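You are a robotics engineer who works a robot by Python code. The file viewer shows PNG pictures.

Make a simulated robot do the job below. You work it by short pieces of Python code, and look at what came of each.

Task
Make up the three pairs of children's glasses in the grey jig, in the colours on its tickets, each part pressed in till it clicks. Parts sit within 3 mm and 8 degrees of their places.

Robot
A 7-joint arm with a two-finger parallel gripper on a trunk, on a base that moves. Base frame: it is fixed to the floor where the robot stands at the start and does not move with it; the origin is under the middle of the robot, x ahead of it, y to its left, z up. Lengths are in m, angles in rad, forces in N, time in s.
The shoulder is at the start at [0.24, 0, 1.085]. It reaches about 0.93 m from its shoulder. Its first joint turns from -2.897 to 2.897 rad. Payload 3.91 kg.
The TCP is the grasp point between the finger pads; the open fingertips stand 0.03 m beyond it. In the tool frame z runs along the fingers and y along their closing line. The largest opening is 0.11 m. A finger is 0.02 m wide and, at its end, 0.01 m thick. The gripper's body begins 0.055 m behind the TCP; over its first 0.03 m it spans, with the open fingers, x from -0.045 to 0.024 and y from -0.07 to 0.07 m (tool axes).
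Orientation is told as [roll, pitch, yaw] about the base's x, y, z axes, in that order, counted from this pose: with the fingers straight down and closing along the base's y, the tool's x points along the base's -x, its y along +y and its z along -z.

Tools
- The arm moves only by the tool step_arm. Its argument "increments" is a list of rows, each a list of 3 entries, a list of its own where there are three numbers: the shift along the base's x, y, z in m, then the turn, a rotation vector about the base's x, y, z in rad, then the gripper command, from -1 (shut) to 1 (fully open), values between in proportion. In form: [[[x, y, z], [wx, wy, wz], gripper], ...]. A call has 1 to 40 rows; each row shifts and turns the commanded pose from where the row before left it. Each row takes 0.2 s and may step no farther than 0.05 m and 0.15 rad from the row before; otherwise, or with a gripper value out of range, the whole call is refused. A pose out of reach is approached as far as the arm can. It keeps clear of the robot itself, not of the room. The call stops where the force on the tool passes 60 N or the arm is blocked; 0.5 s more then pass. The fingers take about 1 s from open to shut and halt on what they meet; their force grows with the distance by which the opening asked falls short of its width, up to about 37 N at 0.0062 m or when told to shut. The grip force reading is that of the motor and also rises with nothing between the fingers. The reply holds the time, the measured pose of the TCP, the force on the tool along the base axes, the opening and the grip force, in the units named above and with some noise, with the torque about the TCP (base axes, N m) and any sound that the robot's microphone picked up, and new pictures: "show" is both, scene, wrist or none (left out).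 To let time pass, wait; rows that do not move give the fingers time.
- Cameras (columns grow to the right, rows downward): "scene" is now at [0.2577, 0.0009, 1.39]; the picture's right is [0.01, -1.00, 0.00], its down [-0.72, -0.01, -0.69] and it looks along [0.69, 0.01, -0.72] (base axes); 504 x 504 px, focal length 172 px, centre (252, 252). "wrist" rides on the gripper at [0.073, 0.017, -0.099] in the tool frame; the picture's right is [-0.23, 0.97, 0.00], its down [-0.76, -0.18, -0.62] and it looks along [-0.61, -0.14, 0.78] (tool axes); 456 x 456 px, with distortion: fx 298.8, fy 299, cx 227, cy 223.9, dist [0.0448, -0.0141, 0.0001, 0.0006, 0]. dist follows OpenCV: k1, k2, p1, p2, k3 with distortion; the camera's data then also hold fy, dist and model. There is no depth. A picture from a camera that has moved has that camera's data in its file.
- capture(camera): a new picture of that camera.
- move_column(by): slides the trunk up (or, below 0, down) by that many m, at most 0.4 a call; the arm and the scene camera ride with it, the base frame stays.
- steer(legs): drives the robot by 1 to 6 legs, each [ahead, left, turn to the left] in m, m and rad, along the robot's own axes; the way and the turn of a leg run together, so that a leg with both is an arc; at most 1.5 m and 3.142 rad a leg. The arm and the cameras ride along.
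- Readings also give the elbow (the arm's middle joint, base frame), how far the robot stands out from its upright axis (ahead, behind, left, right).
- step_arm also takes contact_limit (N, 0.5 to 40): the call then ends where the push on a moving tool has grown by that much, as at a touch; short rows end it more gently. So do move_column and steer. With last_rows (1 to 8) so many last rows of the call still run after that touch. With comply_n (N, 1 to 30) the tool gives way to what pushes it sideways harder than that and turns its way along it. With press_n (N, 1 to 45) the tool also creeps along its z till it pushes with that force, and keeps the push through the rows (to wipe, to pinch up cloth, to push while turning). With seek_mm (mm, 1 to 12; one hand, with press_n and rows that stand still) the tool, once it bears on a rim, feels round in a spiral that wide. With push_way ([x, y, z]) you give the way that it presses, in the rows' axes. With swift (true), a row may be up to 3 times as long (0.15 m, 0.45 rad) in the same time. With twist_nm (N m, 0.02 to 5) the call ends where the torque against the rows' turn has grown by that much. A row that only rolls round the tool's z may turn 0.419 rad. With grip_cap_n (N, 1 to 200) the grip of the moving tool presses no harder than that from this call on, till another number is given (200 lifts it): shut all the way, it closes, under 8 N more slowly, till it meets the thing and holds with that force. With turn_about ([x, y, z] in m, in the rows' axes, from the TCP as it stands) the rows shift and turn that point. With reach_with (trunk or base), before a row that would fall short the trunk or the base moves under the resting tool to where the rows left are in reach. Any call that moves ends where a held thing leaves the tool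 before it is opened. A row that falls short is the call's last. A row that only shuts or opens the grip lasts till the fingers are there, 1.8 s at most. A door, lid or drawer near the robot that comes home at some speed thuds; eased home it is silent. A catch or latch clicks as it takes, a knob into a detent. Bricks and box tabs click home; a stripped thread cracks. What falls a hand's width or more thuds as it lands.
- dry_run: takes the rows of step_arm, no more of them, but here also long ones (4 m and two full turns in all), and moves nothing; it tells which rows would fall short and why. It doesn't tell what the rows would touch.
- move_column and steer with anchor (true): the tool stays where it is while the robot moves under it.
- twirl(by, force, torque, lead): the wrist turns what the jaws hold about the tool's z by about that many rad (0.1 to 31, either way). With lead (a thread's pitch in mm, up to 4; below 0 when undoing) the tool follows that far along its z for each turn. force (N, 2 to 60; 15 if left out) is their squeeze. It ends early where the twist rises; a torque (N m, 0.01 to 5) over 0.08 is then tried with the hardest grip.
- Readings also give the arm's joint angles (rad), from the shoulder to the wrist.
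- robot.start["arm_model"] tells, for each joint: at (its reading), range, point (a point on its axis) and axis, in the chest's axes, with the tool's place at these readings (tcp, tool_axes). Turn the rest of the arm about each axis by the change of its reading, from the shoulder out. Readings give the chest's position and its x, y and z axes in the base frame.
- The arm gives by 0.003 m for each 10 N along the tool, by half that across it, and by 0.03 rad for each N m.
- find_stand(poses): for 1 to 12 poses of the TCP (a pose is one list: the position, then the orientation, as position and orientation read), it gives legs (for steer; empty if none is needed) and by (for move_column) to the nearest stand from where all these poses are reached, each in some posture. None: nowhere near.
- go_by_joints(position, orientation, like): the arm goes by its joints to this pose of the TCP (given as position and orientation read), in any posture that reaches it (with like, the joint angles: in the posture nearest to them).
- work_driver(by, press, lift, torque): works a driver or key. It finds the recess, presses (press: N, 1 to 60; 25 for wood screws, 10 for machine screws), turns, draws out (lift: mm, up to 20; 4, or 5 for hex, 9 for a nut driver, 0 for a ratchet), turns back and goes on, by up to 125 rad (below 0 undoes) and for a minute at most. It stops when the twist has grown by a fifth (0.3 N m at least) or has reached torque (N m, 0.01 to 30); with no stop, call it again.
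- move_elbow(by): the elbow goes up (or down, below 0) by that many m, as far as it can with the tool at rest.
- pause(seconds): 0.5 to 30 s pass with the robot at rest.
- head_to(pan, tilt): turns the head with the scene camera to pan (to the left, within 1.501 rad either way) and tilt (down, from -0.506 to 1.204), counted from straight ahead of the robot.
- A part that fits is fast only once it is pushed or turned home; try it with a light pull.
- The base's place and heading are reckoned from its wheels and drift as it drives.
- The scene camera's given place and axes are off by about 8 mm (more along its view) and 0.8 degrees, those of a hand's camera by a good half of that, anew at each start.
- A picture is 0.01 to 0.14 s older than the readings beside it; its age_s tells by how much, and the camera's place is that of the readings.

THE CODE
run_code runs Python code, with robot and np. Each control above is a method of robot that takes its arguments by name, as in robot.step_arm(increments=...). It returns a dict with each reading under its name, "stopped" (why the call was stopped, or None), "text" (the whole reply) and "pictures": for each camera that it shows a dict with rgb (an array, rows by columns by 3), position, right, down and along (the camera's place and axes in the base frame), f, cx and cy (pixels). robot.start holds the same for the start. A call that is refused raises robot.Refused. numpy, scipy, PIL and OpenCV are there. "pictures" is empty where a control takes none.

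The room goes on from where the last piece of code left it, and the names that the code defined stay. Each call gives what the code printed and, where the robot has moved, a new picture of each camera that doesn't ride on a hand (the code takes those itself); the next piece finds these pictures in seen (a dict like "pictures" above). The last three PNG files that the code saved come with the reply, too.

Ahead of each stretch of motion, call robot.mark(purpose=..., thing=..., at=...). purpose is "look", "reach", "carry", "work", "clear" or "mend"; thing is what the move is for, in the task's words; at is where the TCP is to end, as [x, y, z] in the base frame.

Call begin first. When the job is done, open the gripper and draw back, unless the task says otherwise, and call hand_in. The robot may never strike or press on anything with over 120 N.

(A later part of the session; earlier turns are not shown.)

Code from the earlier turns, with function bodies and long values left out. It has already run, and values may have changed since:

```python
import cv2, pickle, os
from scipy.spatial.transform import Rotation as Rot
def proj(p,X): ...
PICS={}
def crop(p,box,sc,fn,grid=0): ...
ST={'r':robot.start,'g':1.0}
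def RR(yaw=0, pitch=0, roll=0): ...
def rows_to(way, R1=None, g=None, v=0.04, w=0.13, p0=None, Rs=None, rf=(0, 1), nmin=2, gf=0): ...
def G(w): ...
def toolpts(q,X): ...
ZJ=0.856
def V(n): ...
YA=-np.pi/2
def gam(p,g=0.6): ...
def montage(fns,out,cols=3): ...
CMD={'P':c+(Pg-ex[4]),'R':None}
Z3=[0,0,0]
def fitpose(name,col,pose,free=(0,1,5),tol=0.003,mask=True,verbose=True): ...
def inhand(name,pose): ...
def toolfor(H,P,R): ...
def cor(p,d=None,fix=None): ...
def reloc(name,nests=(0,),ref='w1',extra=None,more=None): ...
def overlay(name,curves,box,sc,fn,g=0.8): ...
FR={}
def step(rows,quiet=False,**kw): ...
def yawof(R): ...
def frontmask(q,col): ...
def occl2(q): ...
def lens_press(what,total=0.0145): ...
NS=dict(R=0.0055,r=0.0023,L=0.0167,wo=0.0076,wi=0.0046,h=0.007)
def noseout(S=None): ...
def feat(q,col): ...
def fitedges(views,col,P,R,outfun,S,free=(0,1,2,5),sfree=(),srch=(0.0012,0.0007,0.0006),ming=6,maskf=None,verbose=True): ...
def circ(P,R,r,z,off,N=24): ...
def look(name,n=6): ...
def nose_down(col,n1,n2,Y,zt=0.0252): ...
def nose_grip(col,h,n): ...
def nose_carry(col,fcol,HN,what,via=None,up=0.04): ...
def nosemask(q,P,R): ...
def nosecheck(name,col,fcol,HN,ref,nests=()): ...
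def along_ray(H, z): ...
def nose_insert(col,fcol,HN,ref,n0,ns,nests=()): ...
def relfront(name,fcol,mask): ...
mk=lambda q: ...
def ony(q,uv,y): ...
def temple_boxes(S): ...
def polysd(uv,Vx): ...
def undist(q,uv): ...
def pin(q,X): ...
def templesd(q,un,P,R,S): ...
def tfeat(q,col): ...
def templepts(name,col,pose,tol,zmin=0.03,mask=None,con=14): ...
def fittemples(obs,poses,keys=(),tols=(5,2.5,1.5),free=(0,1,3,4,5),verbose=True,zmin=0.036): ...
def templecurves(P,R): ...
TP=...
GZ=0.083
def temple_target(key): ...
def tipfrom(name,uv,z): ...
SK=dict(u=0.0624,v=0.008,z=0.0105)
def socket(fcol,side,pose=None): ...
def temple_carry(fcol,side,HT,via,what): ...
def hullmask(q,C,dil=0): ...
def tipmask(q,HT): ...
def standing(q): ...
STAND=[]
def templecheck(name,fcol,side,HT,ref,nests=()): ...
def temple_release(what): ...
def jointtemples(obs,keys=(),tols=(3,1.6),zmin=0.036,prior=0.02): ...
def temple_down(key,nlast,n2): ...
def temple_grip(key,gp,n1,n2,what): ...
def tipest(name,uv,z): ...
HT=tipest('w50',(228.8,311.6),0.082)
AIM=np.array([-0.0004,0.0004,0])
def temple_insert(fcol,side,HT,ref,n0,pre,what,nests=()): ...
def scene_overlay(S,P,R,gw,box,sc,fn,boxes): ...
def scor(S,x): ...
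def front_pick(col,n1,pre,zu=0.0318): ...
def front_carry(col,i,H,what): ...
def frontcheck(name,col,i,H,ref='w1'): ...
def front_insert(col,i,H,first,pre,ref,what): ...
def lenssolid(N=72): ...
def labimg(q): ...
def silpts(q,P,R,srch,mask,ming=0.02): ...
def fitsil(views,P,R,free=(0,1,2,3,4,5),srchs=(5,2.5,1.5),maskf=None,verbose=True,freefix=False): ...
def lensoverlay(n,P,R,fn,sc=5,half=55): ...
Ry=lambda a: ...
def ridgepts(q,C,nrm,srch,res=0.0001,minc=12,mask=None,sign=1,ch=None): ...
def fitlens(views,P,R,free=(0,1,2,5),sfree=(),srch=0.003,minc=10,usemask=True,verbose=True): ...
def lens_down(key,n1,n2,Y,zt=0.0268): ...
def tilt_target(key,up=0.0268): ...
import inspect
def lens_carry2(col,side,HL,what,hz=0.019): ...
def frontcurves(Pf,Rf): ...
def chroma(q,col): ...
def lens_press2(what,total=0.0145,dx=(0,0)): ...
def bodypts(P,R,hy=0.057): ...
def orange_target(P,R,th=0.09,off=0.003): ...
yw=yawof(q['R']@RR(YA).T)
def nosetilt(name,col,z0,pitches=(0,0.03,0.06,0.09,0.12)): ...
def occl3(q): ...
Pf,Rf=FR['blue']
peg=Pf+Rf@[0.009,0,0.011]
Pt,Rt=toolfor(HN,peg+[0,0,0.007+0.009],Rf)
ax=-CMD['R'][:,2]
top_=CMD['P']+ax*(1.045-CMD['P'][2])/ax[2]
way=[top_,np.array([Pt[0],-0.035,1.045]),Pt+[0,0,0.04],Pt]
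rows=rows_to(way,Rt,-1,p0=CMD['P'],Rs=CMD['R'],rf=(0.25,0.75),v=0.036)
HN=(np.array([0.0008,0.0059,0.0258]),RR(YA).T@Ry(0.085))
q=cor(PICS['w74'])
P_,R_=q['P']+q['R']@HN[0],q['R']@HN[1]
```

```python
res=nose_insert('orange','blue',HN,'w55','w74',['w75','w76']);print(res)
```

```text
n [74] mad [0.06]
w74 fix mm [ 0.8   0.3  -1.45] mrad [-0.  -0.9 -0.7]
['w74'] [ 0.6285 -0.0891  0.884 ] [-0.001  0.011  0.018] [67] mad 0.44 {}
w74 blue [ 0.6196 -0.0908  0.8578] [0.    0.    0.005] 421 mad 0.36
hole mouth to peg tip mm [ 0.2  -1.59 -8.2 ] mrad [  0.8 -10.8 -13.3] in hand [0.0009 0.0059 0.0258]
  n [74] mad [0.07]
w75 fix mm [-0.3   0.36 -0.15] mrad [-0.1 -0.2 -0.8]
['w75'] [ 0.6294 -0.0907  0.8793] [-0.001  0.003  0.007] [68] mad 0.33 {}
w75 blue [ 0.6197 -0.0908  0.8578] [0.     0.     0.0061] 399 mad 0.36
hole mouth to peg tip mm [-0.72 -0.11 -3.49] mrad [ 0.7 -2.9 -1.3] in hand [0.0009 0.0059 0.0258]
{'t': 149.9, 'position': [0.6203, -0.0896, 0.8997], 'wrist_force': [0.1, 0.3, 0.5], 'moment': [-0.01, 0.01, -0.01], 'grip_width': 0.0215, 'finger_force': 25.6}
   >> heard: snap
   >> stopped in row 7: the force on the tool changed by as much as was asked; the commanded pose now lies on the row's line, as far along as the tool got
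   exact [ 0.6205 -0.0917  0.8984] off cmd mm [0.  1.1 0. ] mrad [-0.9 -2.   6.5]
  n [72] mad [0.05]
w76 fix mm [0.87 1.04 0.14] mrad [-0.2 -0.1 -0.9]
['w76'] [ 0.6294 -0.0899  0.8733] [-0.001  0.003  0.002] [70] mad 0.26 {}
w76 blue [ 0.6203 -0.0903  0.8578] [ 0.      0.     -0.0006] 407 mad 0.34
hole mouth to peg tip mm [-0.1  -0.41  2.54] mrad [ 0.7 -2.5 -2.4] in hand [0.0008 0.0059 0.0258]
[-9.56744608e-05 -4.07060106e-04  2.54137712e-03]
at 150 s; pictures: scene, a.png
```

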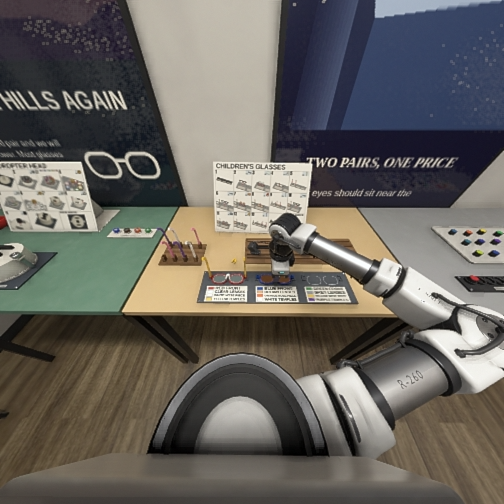

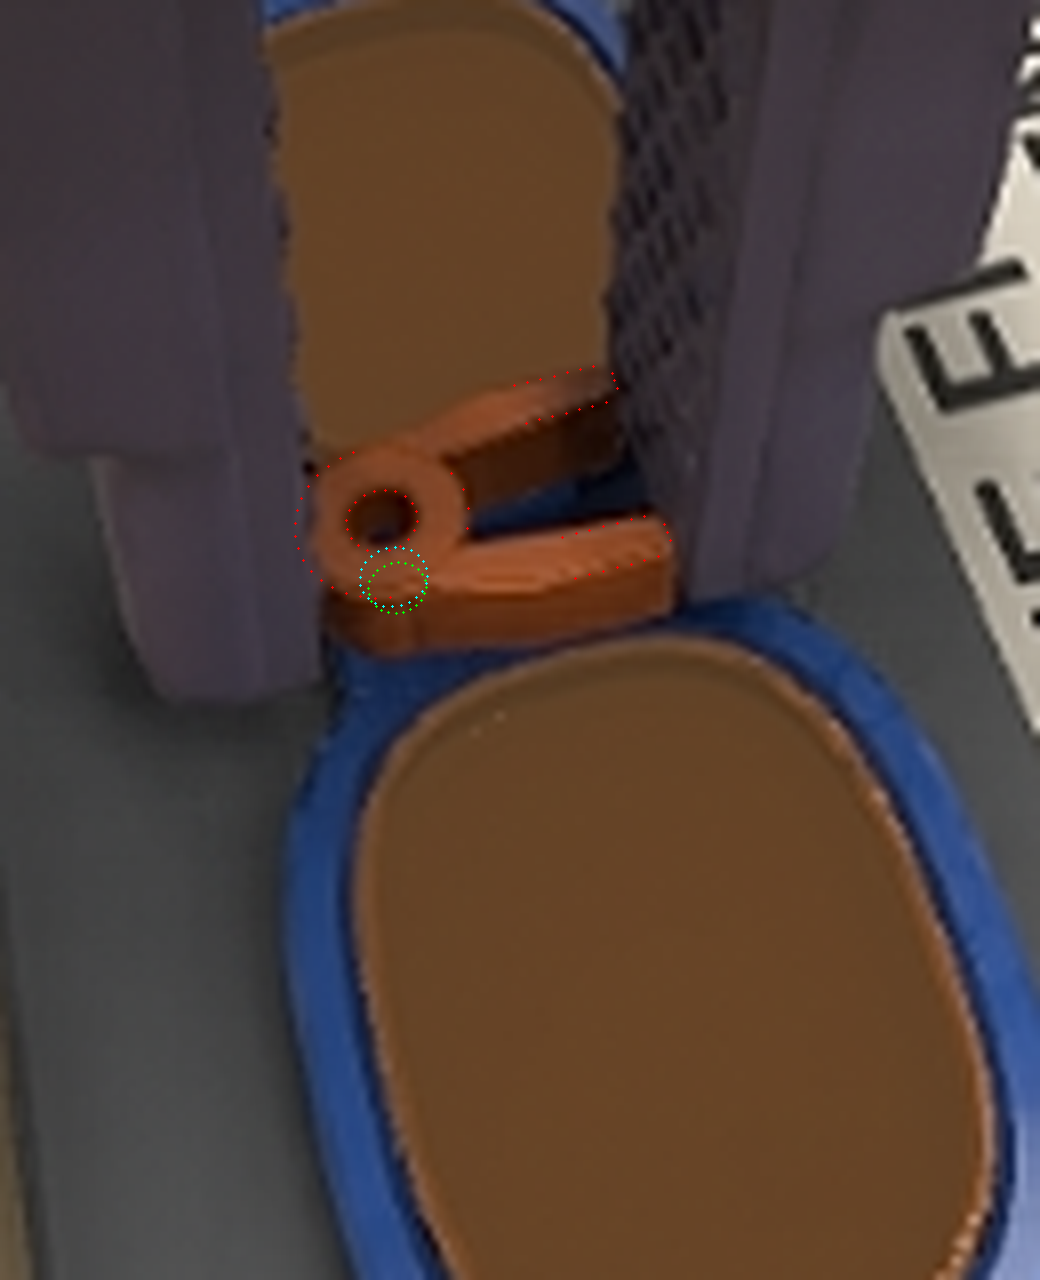

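```python
robot.mark(purpose='clear',thing='orange nose piece',at=(CMD['P']+[0,0,0.02]).round(4).tolist())
step([[Z3,Z3,G(0.030)],[[-0.0005,0,0.008],Z3,G(0.030)],[[-0.0005,0,0.012],Z3,G(0.030)]],quiet=True)
look('w77')
Pg,Rg=temple_target('white1');ax=TP['white1'][1][:,2];hov=Pg+ax*0.094;print(GZ,Pg,hov)
robot.mark(purpose='reach',thing='first white temple',at=Pg.round(4).tolist())
way=[CMD['P']+[0.004,0,0.045],np.array([0.685,-0.01,1.034]),hov]
rows=rows_to(way,Rg,G(0.02),p0=CMD['P'],Rs=CMD['R'],rf=(0.12,0.95),gf=0.1,w=0.14)
print((np.cumsum([r[0] for r in rows],0)+CMD['P']).round(3))
step(rows)
look('w78');ps=fittemples([('w78','white1')],TP,tols=(6,3),free=(0,1),zmin=0.034)
overlay('w78',[(templecurves(*ps['white1']),(0,255,255))],(0,0,456,456),2.2,'a.png',0.8)
crop(gam(V('w77'),.8),(150,200,320,400),5,'b.png',10)
```

```text
0.083 [0.7071887  0.2172     0.93886043] [0.70173975 0.2172     1.03270237]
[[ 0.621 -0.093  0.932]
 [ 0.625 -0.09   0.959]
 [ 0.637 -0.075  0.979]
 [ 0.651 -0.056  0.995]
 [ 0.664 -0.038  1.01 ]
 [ 0.677 -0.017  1.024]
 [ 0.685  0.009  1.032]
 [ 0.688  0.036  1.034]
 [ 0.69   0.064  1.034]
 [ 0.693  0.092  1.033]
 [ 0.695  0.12   1.033]
 [ 0.697  0.148  1.033]
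 [ 0.699  0.175  1.033]
 [ 0.701  0.203  1.033]
 [ 0.702  0.217  1.033]]
{'t': 154.8, 'position': [0.7029, 0.2185, 1.0335], 'wrist_force': [-0.1, -0.2, 1.0], 'moment': [0.01, -0.01, 0.02], 'grip_width': 0.0198, 'finger_force': 0.1}
   exact [0.7024 0.2187 1.0335] off cmd mm [0.7 1.5 0.8] mrad [-3.2  3.6  2.4]
[('w78', 'white1', 168, 0.38)]
white1 [0.7134 0.2174 0.856 ] [ 0.    -0.058  0.   ]
at 155 s; pictures: scene, a.png, b.png
```

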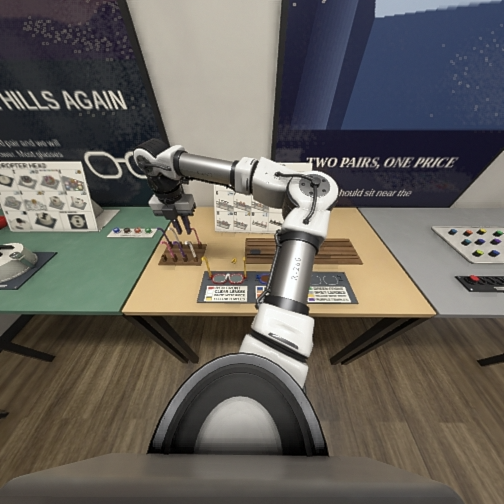

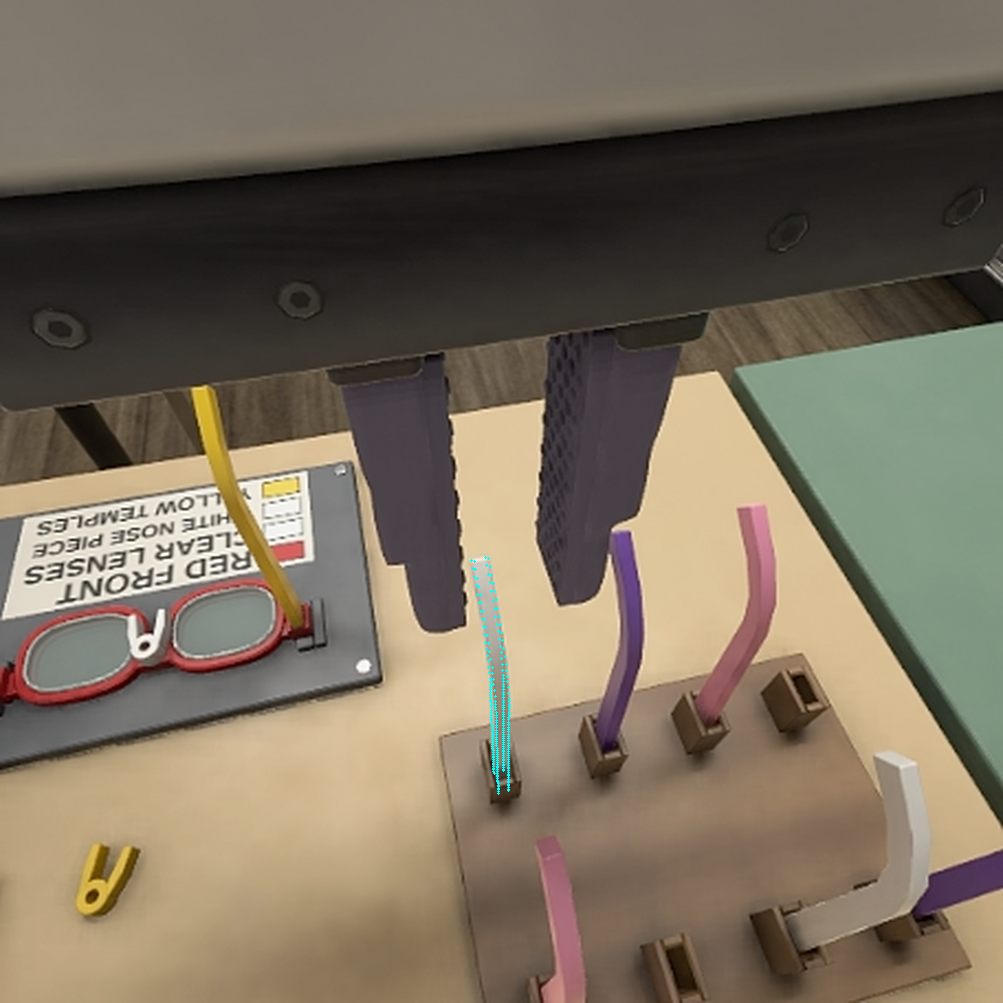

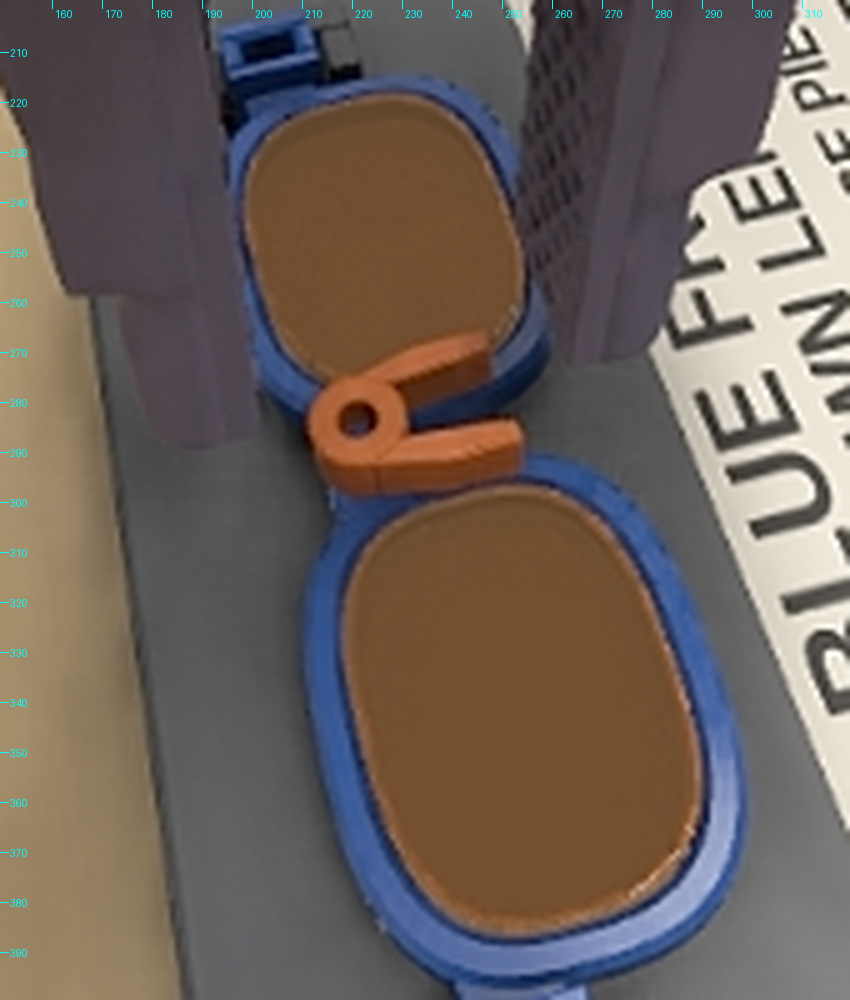

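```python
reloc('w77',(),ref='w55');q=cor(PICS['w77']);Pf,Rf=FR['blue']
for s in(1,-1):
    a=fitlens(['w77'],Pf+Rf@[0,s*.03,0.007],Rf,free=(1,),srch=0.0015,verbose=False)
    Pl=a[0];c=q['position'];Ps=Pf+Rf@[0,s*.03,0];t=(Ps[1]-c[1])/(Pl[1]-c[1]);print(s,'top above jig mm',round((c[2]+t*(Pl[2]-c[2])-ZJ)*1000,1))
gp=temple_down('white1','w78','w79')
```

```text
n [70] mad [0.04]
w77 fix mm [ 0.42 -0.57 -0.23] mrad [-0.4 -0.5 -0. ]
1 top above jig mm 6.4
-1 top above jig mm 7.1
to go [  4.3  -1.8 -94.3] [0.7072 0.2172 0.9389]
{'t': 156.3, 'position': [0.7068, 0.2172, 0.9398], 'wrist_force': [0.3, 0.0, 0.3], 'moment': [0.01, 0.02, 0.04], 'grip_width': 0.0198, 'finger_force': 0.1}
   exact [0.7061 0.2161 0.9372] off cmd mm [ 0.1  0.7 -1.2] mrad [-4.5  1.4  5.8]
[('w79', 'white1', 289, 0.98)]
white1 [0.712  0.2181 0.856 ] [ 0.    -0.058  0.   ]
in hand: tip [ 0.0006 -0.0014  0.0823] grip point [ 0.0005 -0.001  -0.0007]
at 156 s; pictures: scene, b.png
```

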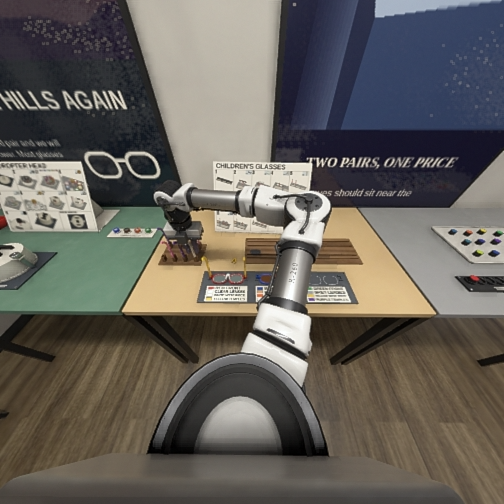

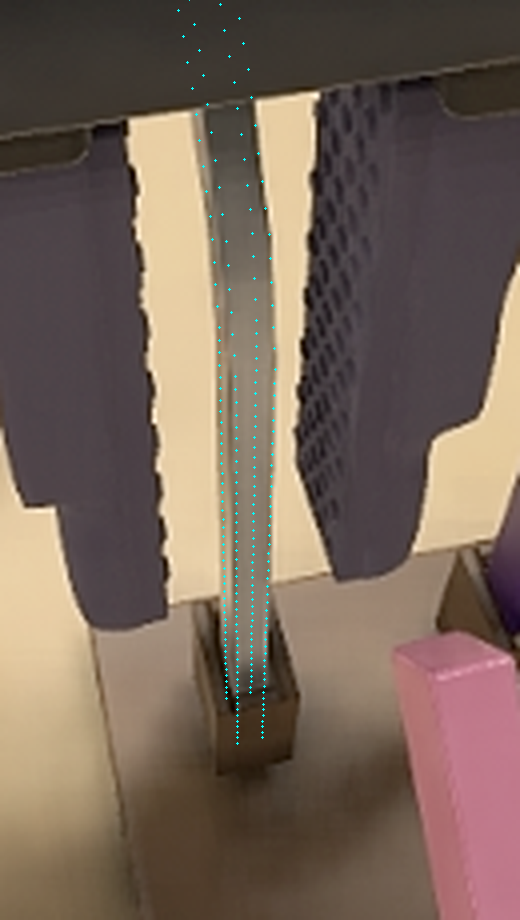

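```python
ST['dest']=(socket('blue',-1)+[0,0,0.074]).round(4).tolist()
h=temple_grip('white1',gp,'w80','w81','first white temple')
```

```text
{'t': 157.4, 'position': [0.7071, 0.2177, 0.9393], 'wrist_force': [-0.2, -0.8, -0.6], 'moment': [-0.01, -0.01, 0.02], 'grip_width': 0.0047, 'finger_force': 37.0}
   exact [0.7074 0.2171 0.9381] off cmd mm [ 1.4  0.6 -0.3] mrad [-2.2  1.3  4.4]
{'t': 158.7, 'position': [0.7035, 0.2186, 0.9813], 'wrist_force': [0.1, 0.1, -0.1], 'moment': [0.0, -0.01, 0.01], 'grip_width': 0.0046, 'finger_force': 37.8}
   exact [0.7035 0.2175 0.9802] off cmd mm [-0.1  1.  -0.2] mrad [-1.4  1.9  3.7]
tip from rack pose [-0.0001  0.0004  0.0812]
at 159 s; pictures: scene, a.png
```

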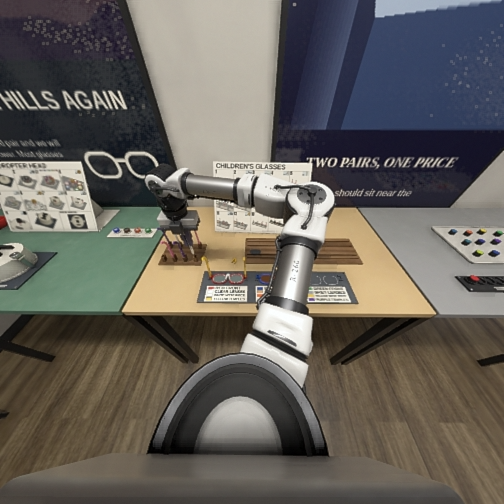

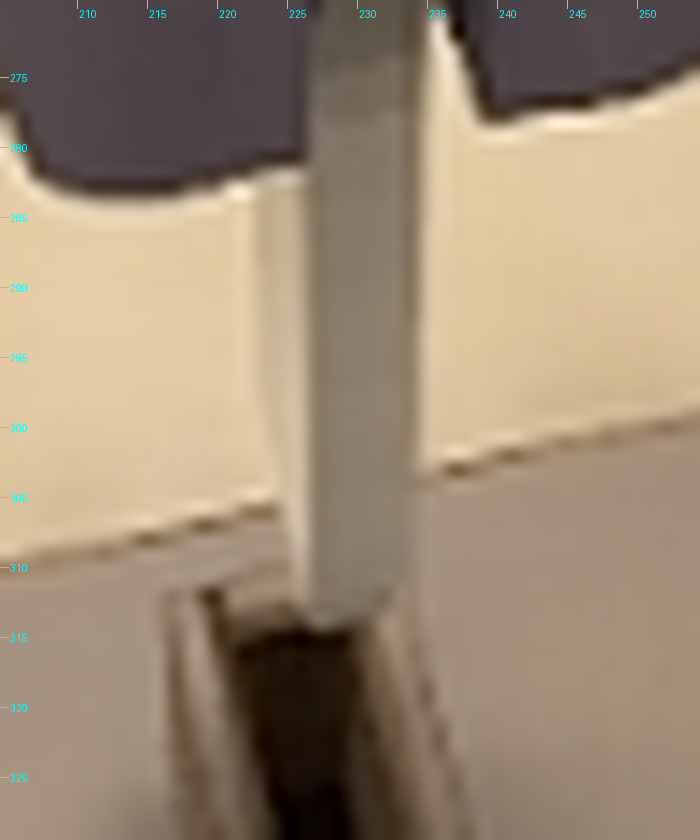

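```python
ns=[n for n in PICS if n[0]=='w' and 'gw' in PICS[n] and abs(PICS[n]['gw']-0.0046)<0.0004];print([(n,cor(PICS[n])['P'].round(3).tolist()) for n in ns]);print(HT,AIM,SK);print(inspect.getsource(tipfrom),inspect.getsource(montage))
X=tipest('w81',(229.6,313.9),h[2]);print(X)
ims=[]
lift=[n for n in ns if cor(PICS[n])['P'][2]>0.97]
for i,n in enumerate(lift):
    crop(gam(V(n),.9),(212,285,247,325),12,'t%d.png'%i,5)
montage(['t%d.png'%i for i in range(len(lift))],'a.png',3);print(lift)
```

```text
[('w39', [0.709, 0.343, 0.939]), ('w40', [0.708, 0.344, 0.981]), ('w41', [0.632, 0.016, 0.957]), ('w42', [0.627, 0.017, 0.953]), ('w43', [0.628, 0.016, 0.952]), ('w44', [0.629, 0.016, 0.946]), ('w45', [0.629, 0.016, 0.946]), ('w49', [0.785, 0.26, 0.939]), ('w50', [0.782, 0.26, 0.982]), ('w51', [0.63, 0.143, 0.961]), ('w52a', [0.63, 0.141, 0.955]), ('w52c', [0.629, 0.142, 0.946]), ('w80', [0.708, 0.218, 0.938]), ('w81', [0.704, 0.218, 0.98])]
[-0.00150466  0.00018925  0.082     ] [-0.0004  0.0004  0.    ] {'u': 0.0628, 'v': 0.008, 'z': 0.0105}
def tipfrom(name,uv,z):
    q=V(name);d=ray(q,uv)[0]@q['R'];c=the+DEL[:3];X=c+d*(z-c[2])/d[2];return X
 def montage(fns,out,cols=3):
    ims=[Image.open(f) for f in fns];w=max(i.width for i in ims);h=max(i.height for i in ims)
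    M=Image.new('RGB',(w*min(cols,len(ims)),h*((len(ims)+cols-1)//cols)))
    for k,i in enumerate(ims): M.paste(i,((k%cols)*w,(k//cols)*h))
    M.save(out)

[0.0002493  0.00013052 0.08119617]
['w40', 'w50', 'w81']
at 159 s; pictures: t1.png, t2.png, a.png
```

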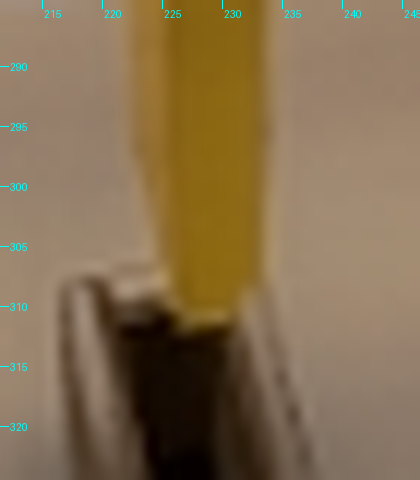

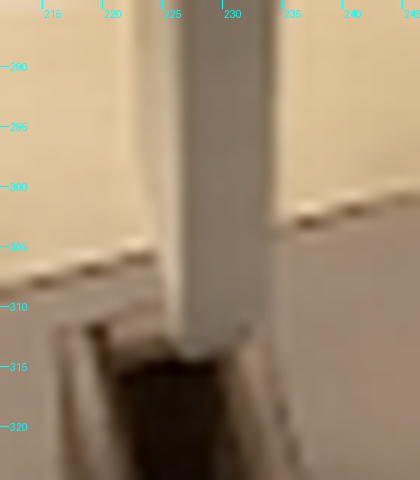

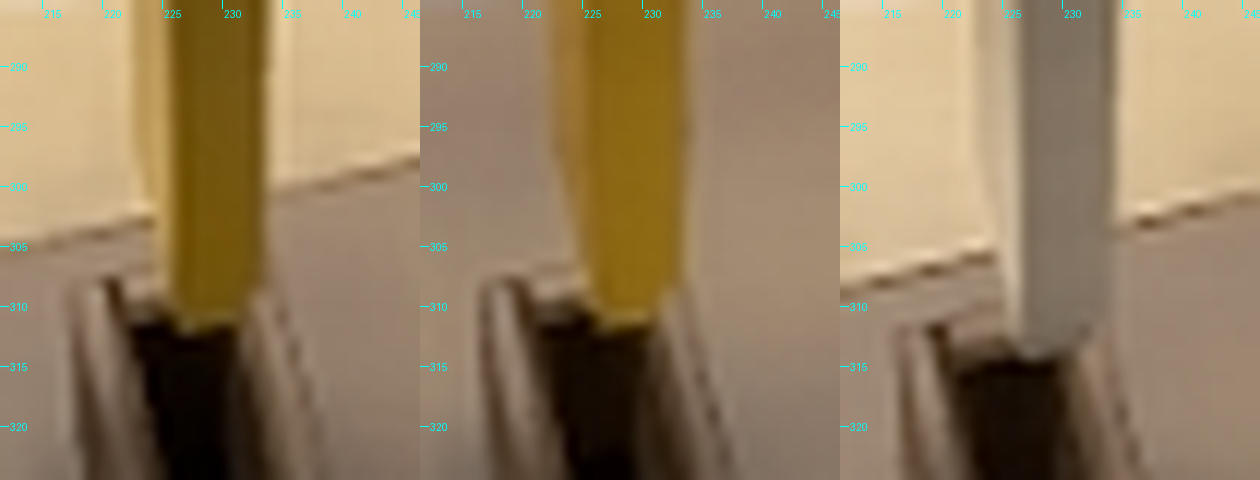

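```python
HT=tipest('w81',(229.6,314.0),h[2]);HT[0]+=0.0001;print(HT)
sk=socket('blue',-1)
temple_carry('blue',-1,HT,[np.array([0.690,0.13,0.984]),np.array([0.672,-0.05,0.984]),sk+[0.004,0.008,0.108]],'first white temple')
look('w82')
for nm in (False,True):
    ST['norm']=nm;dP,dR,ab=templecheck('w82','blue',-1,HT,'w55')
```

```text
[0.00041395 0.000146   0.08119617]
{'t': 161.4, 'position': [0.6281, -0.1494, 0.962], 'wrist_force': [-0.4, 0.0, 0.0], 'moment': [-0.02, -0.01, 0.01], 'grip_width': 0.0046, 'finger_force': 36.7}
   exact [ 0.6281 -0.1491  0.9608] off cmd mm [0.3 3.9 1.3] mrad [-1.7  3.2  3.8]
  n [20] mad [0.14]
w82 fix mm [ 1.03 -0.99 -1.01] mrad [-1.2 -0.9 -0. ]
w82 blue [ 0.6185 -0.0896  0.8578] [0.     0.     0.0015] 224 mad 0.51
tip to socket mouth mm [ -2.73  -1.91 -10.28] mrad [ 2.8 -2.3 -1.7]
  n [20] mad [0.14]
w82 fix mm [ 1.03 -0.99 -1.01] mrad [-1.2 -0.9 -0. ]
w82 blue [ 0.6199 -0.09    0.8578] [0.     0.     0.0026] 437 mad 0.33
tip to socket mouth mm [ -1.25  -2.28 -10.28] mrad [ 2.8 -2.3 -0.5]
at 161 s; pictures: scene, a.png
```

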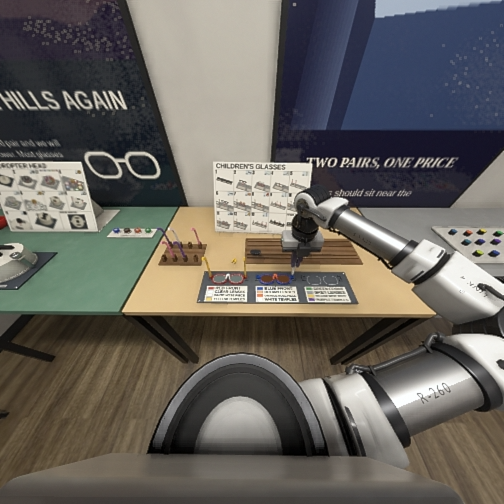

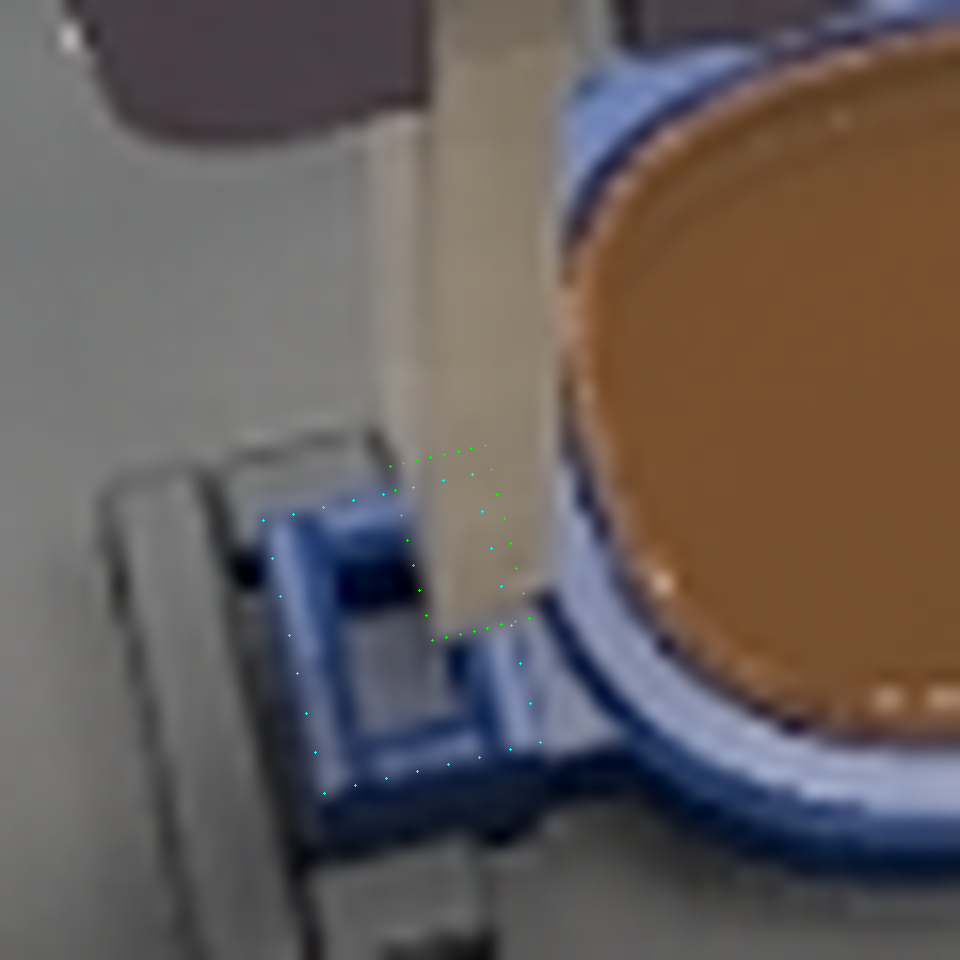

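```python
ST['norm']=True
res=temple_insert('blue',-1,HT,'w55','w82','w83','first white temple');print(res)
```

```text
n [20] mad [0.14]
w82 fix mm [ 1.03 -0.99 -1.01] mrad [-1.2 -0.9 -0. ]
w82 blue [ 0.6199 -0.09    0.8578] [0.     0.     0.0026] 437 mad 0.33
tip to socket mouth mm [ -1.25  -2.28 -10.28] mrad [ 2.8 -2.3 -0.5]
  n [26] mad [0.14]
w83a fix mm [ 0.89 -0.71 -0.7 ] mrad [-0.9 -0.6 -0.4]
w83a blue [ 0.62   -0.09    0.8578] [0.     0.     0.0026] 416 mad 0.29
tip to socket mouth mm [-0.79  1.24 -3.71] mrad [ 3.1 -3.  -1.2]
  n [24] mad [0.1]
w83b fix mm [ 1.19 -0.31 -0.52] mrad [-0.7 -0.7 -1. ]
w83b blue [ 0.6201 -0.0899  0.8578] [0.     0.     0.0033] 421 mad 0.31
tip to socket mouth mm [-0.72  0.09 -1.63] mrad [ 2.5 -3.3 -1.6]
{'t': 165.2, 'position': [0.6269, -0.1534, 0.9451], 'wrist_force': [0.3, 0.3, 1.4], 'moment': [0.05, -0.04, -0.01], 'grip_width': 0.0046, 'finger_force': 37.2}
   >> heard: snap
   >> stopped in row 9: the force on the tool changed by as much as was asked; the commanded pose now lies on the row's line, as far along as the tool got
   exact [ 0.6261 -0.1526  0.9437] off cmd mm [-0.3  2.2  0. ] mrad [-2.   4.9  5.6]
  n [26] mad [0.15]
w83c fix mm [ 1.51 -0.35 -0.47] mrad [-0.5 -0.6 -0.8]
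w83c blue [ 0.6199 -0.0907  0.8578] [0.     0.     0.0027] 420 mad 0.28
tip to socket mouth mm [ 0.25 -0.24  6.24] mrad [ 0.8 -2.9 -1. ]
(True, array([ 0.00025061, -0.0002351 ,  0.00623699]))
at 165 s; pictures: scene, a.png
```

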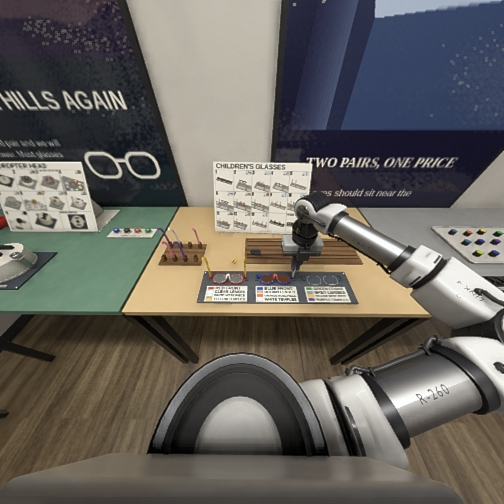

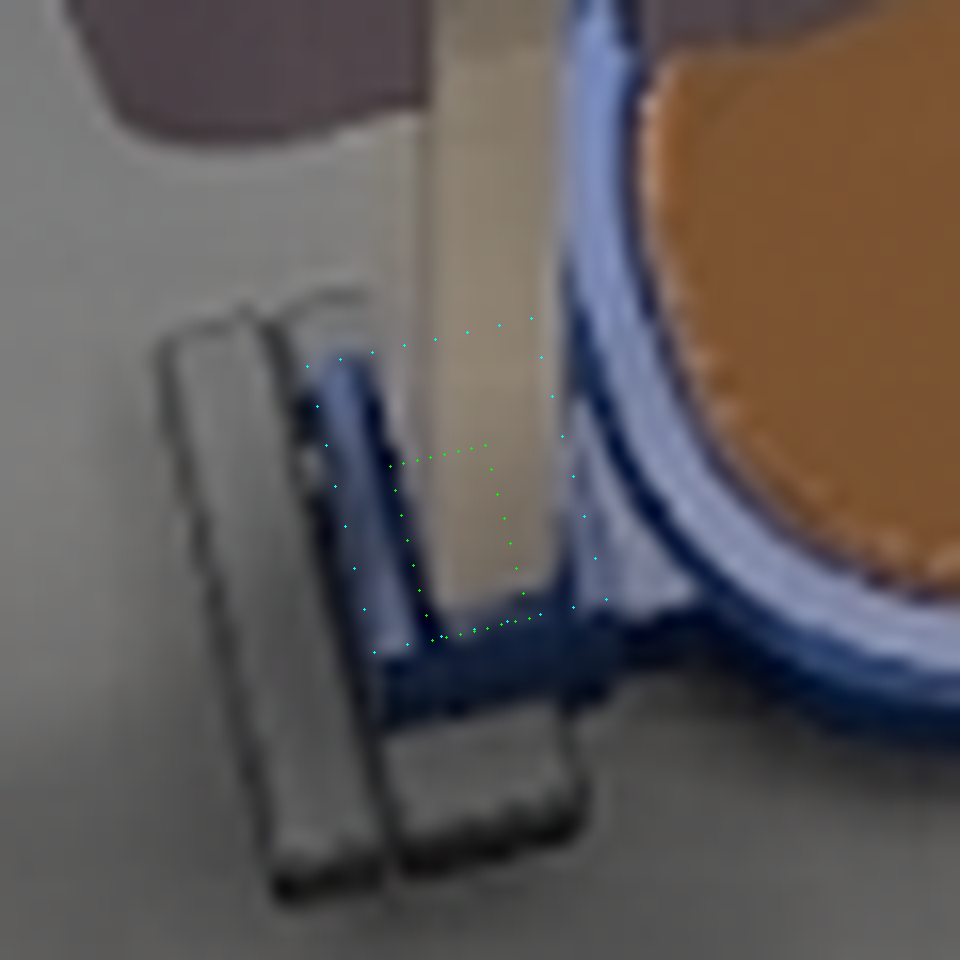

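```python
STAND.append(('blue',-1));temple_release('first white temple')
def to_temple(key,what,name,start_way,R_rf=(0.2,0.9)):
    Pg,Rg=temple_target(key);ax=TP[key][1][:,2];hov=Pg+ax*0.094
    robot.mark(purpose='reach',thing=what,at=Pg.round(4).tolist())
    rows=rows_to(start_way+[hov],Rg,G(0.02),p0=CMD['P'],Rs=CMD['R'],rf=R_rf,gf=0.1,w=0.14)
    print((np.cumsum([r[0] for r in rows],0)+CMD['P']).round(3).tolist())
    step(rows)
    look(name);ps=fittemples([(name,key)],TP,tols=(6,3),free=(0,1),zmin=0.034)
    overlay(name,[(templecurves(*ps[key]),(0,255,255))],(0,0,456,456),2.2,'a.png',0.8)
c=CMD['P'].copy()
to_temple('white2','second white temple','w84',[c+[0.012,0,0.035],c+[0.05,0.012,0.09]])
```

```text
[[0.633, -0.155, 0.962], [0.651, -0.151, 0.997], [0.673, -0.138, 1.026], [0.686, -0.103, 1.034], [0.694, -0.064, 1.034], [0.703, -0.026, 1.033], [0.712, 0.012, 1.033], [0.72, 0.051, 1.033], [0.729, 0.089, 1.033], [0.738, 0.128, 1.033], [0.747, 0.166, 1.033], [0.755, 0.204, 1.033], [0.764, 0.243, 1.033], [0.773, 0.281, 1.033], [0.777, 0.301, 1.033]]
{'t': 169.4, 'position': [0.7794, 0.3055, 1.0332], 'wrist_force': [0.7, 0.3, 0.4], 'moment': [-0.01, 0.01, 0.03], 'grip_width': 0.0194, 'finger_force': 0.1}
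   exact [0.7799 0.3049 1.0317] off cmd mm [ 2.8  4.4 -1. ] mrad [-4.6  6.8  2. ]
[('w84', 'white2', 89, 0.21)]
white2 [0.7891 0.3008 0.856 ] [ 0.    -0.058  0.   ]
at 169 s; pictures: scene, a.png
```

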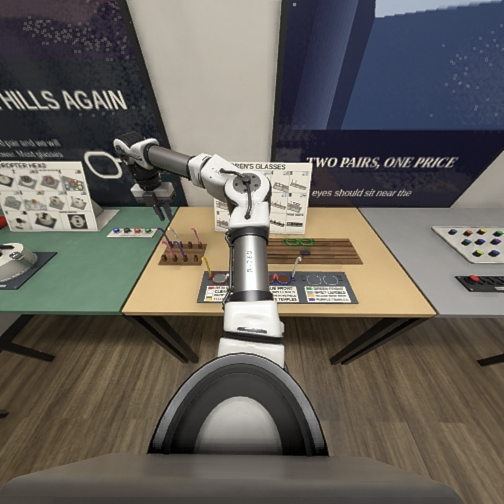

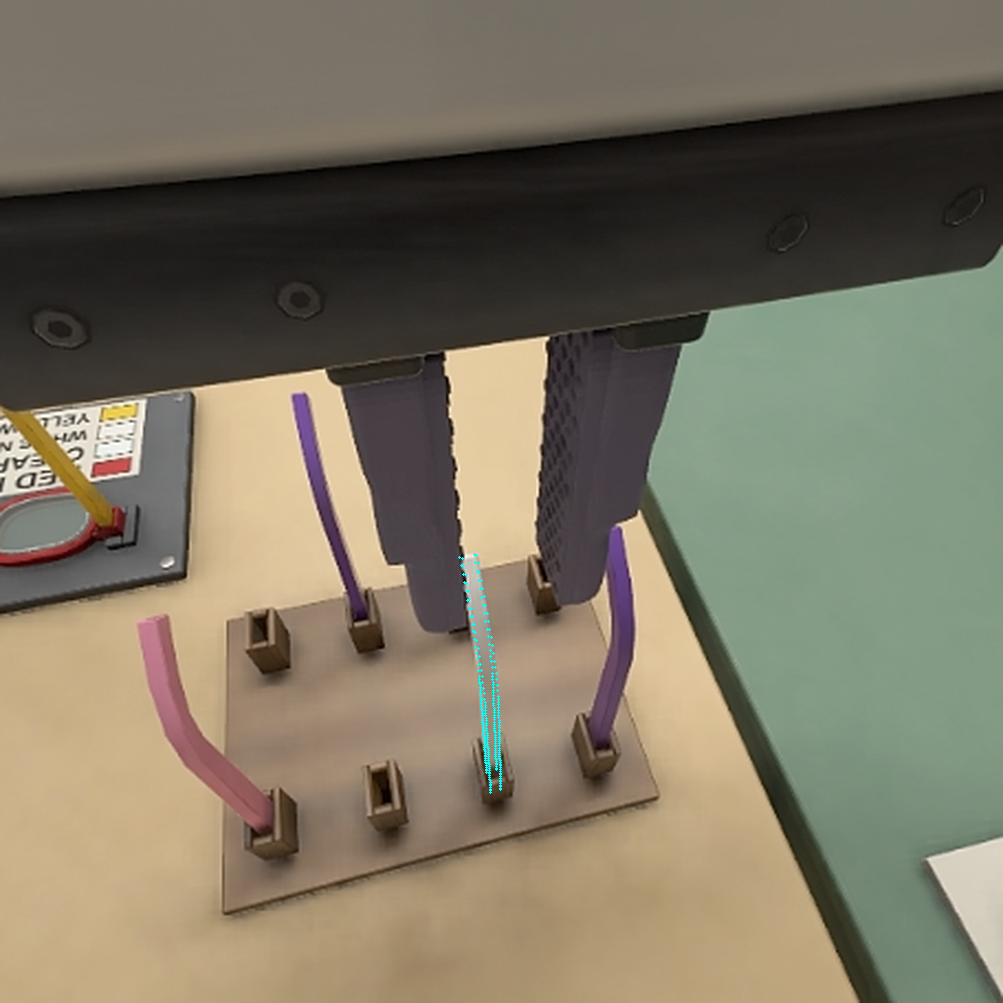

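```python
TP['white2']=(np.array([0.7874,0.3007,0.856]),TP['white2'][1])
gp=temple_down('white2','w84','w85')
```

```text
to go [  2.7  -4.8 -93.2] [0.7826 0.3007 0.9389]
{'t': 170.9, 'position': [0.7805, 0.2989, 0.9388], 'wrist_force': [0.2, -0.2, 0.1], 'moment': [0.03, -0.03, -0.02], 'grip_width': 0.0194, 'finger_force': 0.1}
   exact [0.781  0.2989 0.9386] off cmd mm [ 1.1  3.2 -0.9] mrad [-1.1  3.4  1.9]
[('w85', 'white2', 101, 0.85)]
white2 [0.7874 0.3016 0.856 ] [ 0.    -0.058  0.   ]
in hand: tip [ 0.0019 -0.0024  0.0826] grip point [ 0.0016 -0.0024 -0.0004]
at 171 s; pictures: scene, b.png
```

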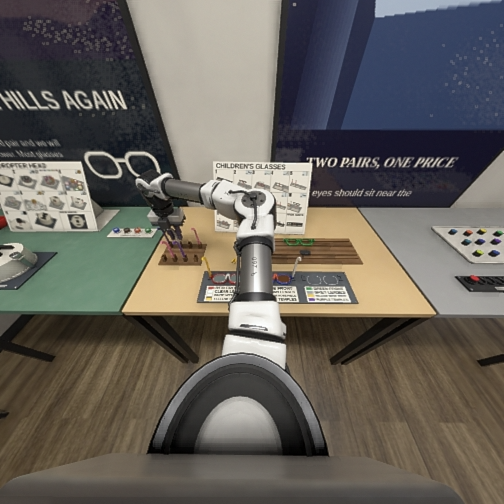

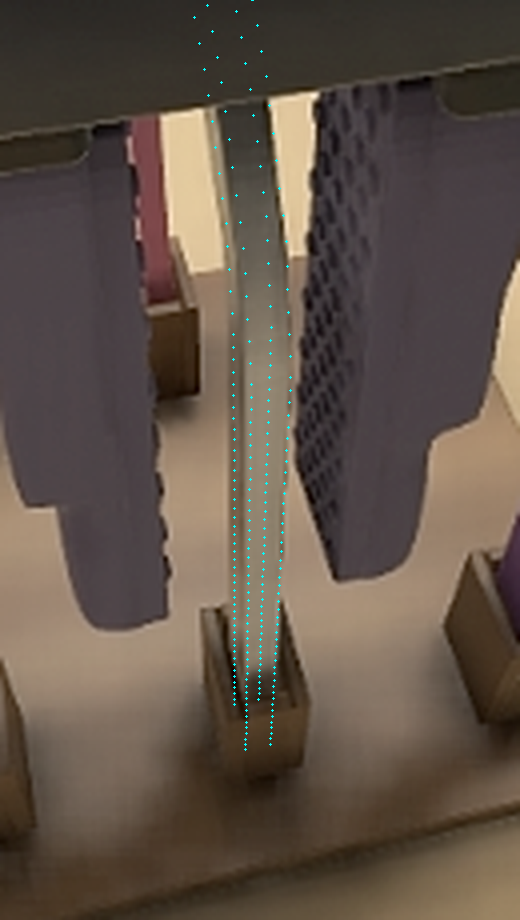

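```python
ST['dest']=(socket('blue',1)+[0,0,0.074]).round(4).tolist()
h=temple_grip('white2',gp,'w86','w87','second white temple')
```

```text
{'t': 171.6, 'position': [0.7801, 0.3016, 0.9393], 'wrist_force': [-0.2, 0.4, 0.3], 'moment': [-0.01, 0.04, 0.02], 'grip_width': 0.0048, 'finger_force': 36.9}
   exact [0.7802 0.3006 0.9374] off cmd mm [ 0.4  2.5 -2. ] mrad [-1.5  4.   2.8]
{'t': 172.8, 'position': [0.7788, 0.2996, 0.9811], 'wrist_force': [-0.1, 0.1, -0.9], 'moment': [0.01, 0.0, 0.0], 'grip_width': 0.0046, 'finger_force': 36.6}
   exact [0.7774 0.2974 0.9801] off cmd mm [ 0.  -0.6 -1.3] mrad [-2.2  3.9  2.7]
tip from rack pose [0.0026 0.0006 0.081 ]
at 173 s; pictures: scene, a.png
```

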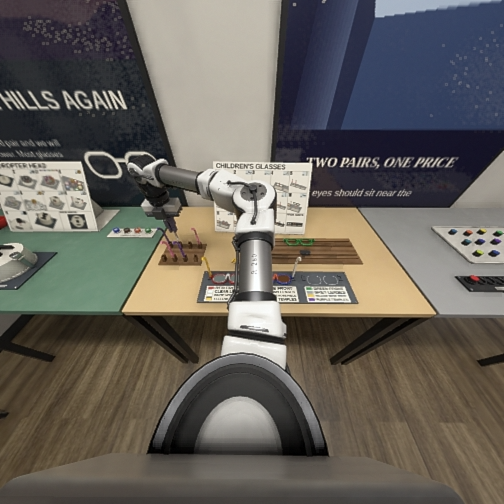

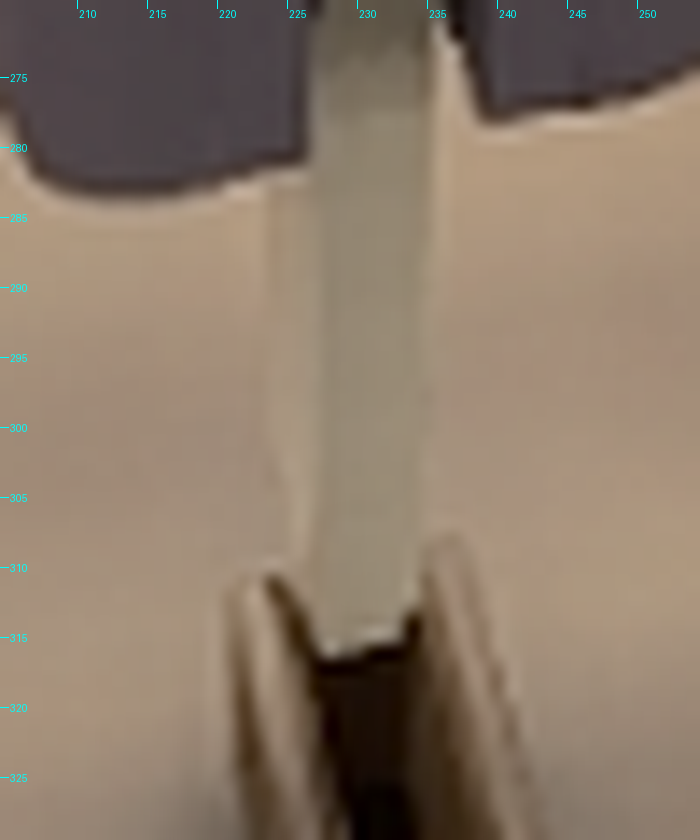

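```python
HT=tipest('w87',(230.2,315.9),h[2]);HT[0]+=0.0001;print(HT)
sk=socket('blue',1)
temple_carry('blue',1,HT,[np.array([0.822,0.268,0.985]),np.array([0.818,0.165,0.985]),np.array([0.68,-0.022,0.983]),sk+[0.008,-0.002,0.105]],'second white temple')
look('w88');dP,dR,ab=templecheck('w88','blue',1,HT,'w55')
```

```text
[1.81234217e-03 9.00553956e-05 8.09803830e-02]
{'t': 175.9, 'position': [0.6274, -0.0252, 0.9601], 'wrist_force': [-0.2, -0.8, 0.5], 'moment': [0.01, -0.02, 0.01], 'grip_width': 0.0046, 'finger_force': 37.5}
   exact [ 0.6272 -0.0257  0.957 ] off cmd mm [ 1.3  2.1 -2.3] mrad [3.  4.8 0.2]
  n [60] mad [0.11]
w88 fix mm [ 0.83 -0.93  0.27] mrad [-1.2  0.1  0.4]
w88 blue [ 0.62   -0.0914  0.8578] [0.     0.     0.0003] 513 mad 0.29
tip to socket mouth mm [-1.55 -2.08 -7.96] mrad [-1.9 -4.9 -3. ]
at 176 s; pictures: scene, a.png
```

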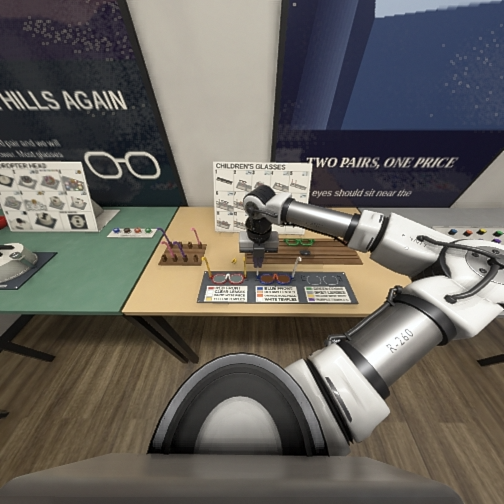

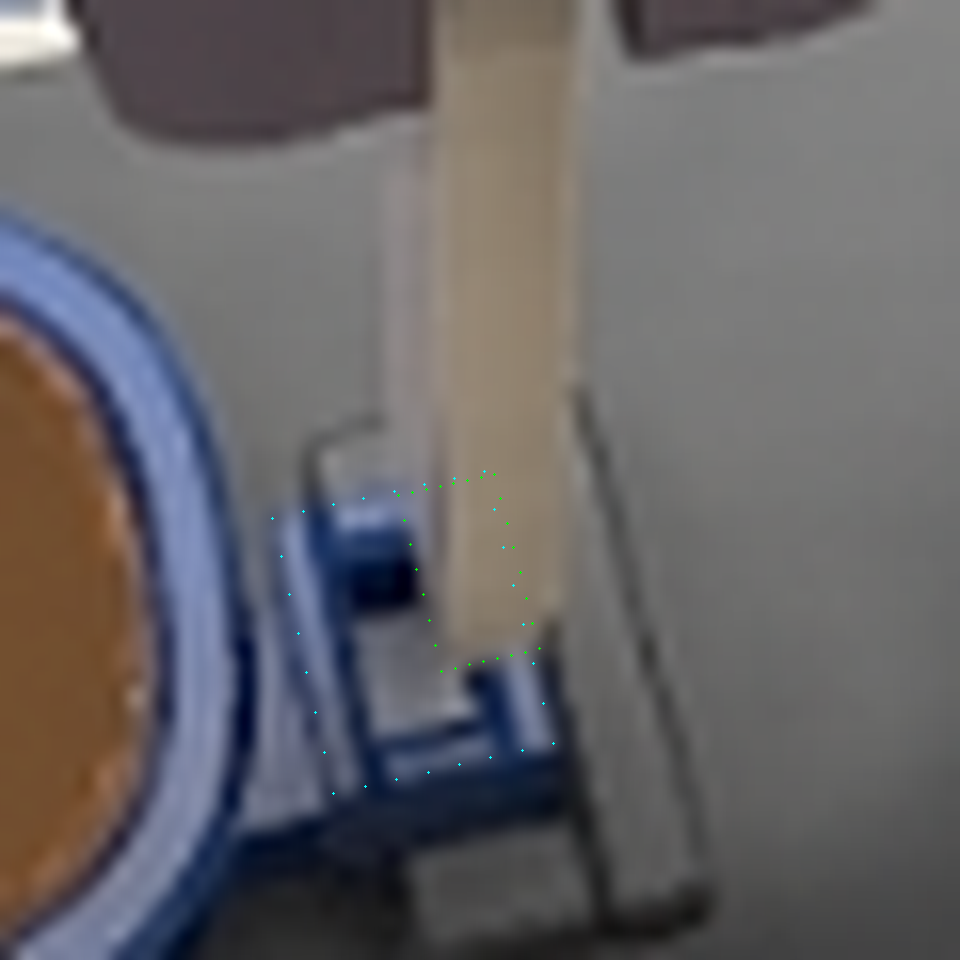

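```python
res=temple_insert('blue',1,HT,'w55','w88','w89','second white temple');print(res)
```

```text
n [60] mad [0.11]
w88 fix mm [ 0.83 -0.93  0.27] mrad [-1.2  0.1  0.4]
w88 blue [ 0.62   -0.0914  0.8578] [0.     0.     0.0003] 513 mad 0.29
tip to socket mouth mm [-1.55 -2.08 -7.96] mrad [-1.9 -4.9 -3. ]
  n [58] mad [0.18]
w89a fix mm [ 0.91 -0.19  0.54] mrad [-1.1  0.4  0.1]
w89a blue [ 0.6199 -0.0914  0.8578] [0.     0.     0.0013] 524 mad 0.31
tip to socket mouth mm [ 0.15 -0.47 -4.94] mrad [-2.9 -5.2 -2.1]
  n [56] mad [0.06]
w89b fix mm [ 0.96  0.2  -0.52] mrad [ 0.3 -0.6 -0. ]
w89b blue [ 0.6201 -0.0918  0.8578] [0.     0.     0.0009] 506 mad 0.35
tip to socket mouth mm [-0.79  0.39 -3.47] mrad [-1.8  5.2 -2.5]
{'t': 179.5, 'position': [0.6242, -0.0272, 0.9451], 'wrist_force': [-0.1, 1.0, 0.3], 'moment': [-0.02, -0.01, -0.01], 'grip_width': 0.0046, 'finger_force': 37.1}
   >> heard: snap
   >> stopped in row 9: the force on the tool changed by as much as was asked; the commanded pose now lies on the row's line, as far along as the tool got
   exact [ 0.6254 -0.0271  0.9448] off cmd mm [0.4 3.3 0. ] mrad [ 4.2 -0.3  2.6]
  n [58] mad [0.07]
w89c fix mm [ 0.42 -1.77 -0.12] mrad [-0.7 -0.2  0.4]
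w89c blue [ 0.6194 -0.0916  0.8578] [0.     0.     0.0002] 531 mad 0.43
tip to socket mouth mm [-0.45 -0.11  4.61] mrad [-2.5  3.5 -2.5]
(True, array([-0.00045264, -0.00011262,  0.00460733]))
at 179 s; pictures: scene, a.png
```

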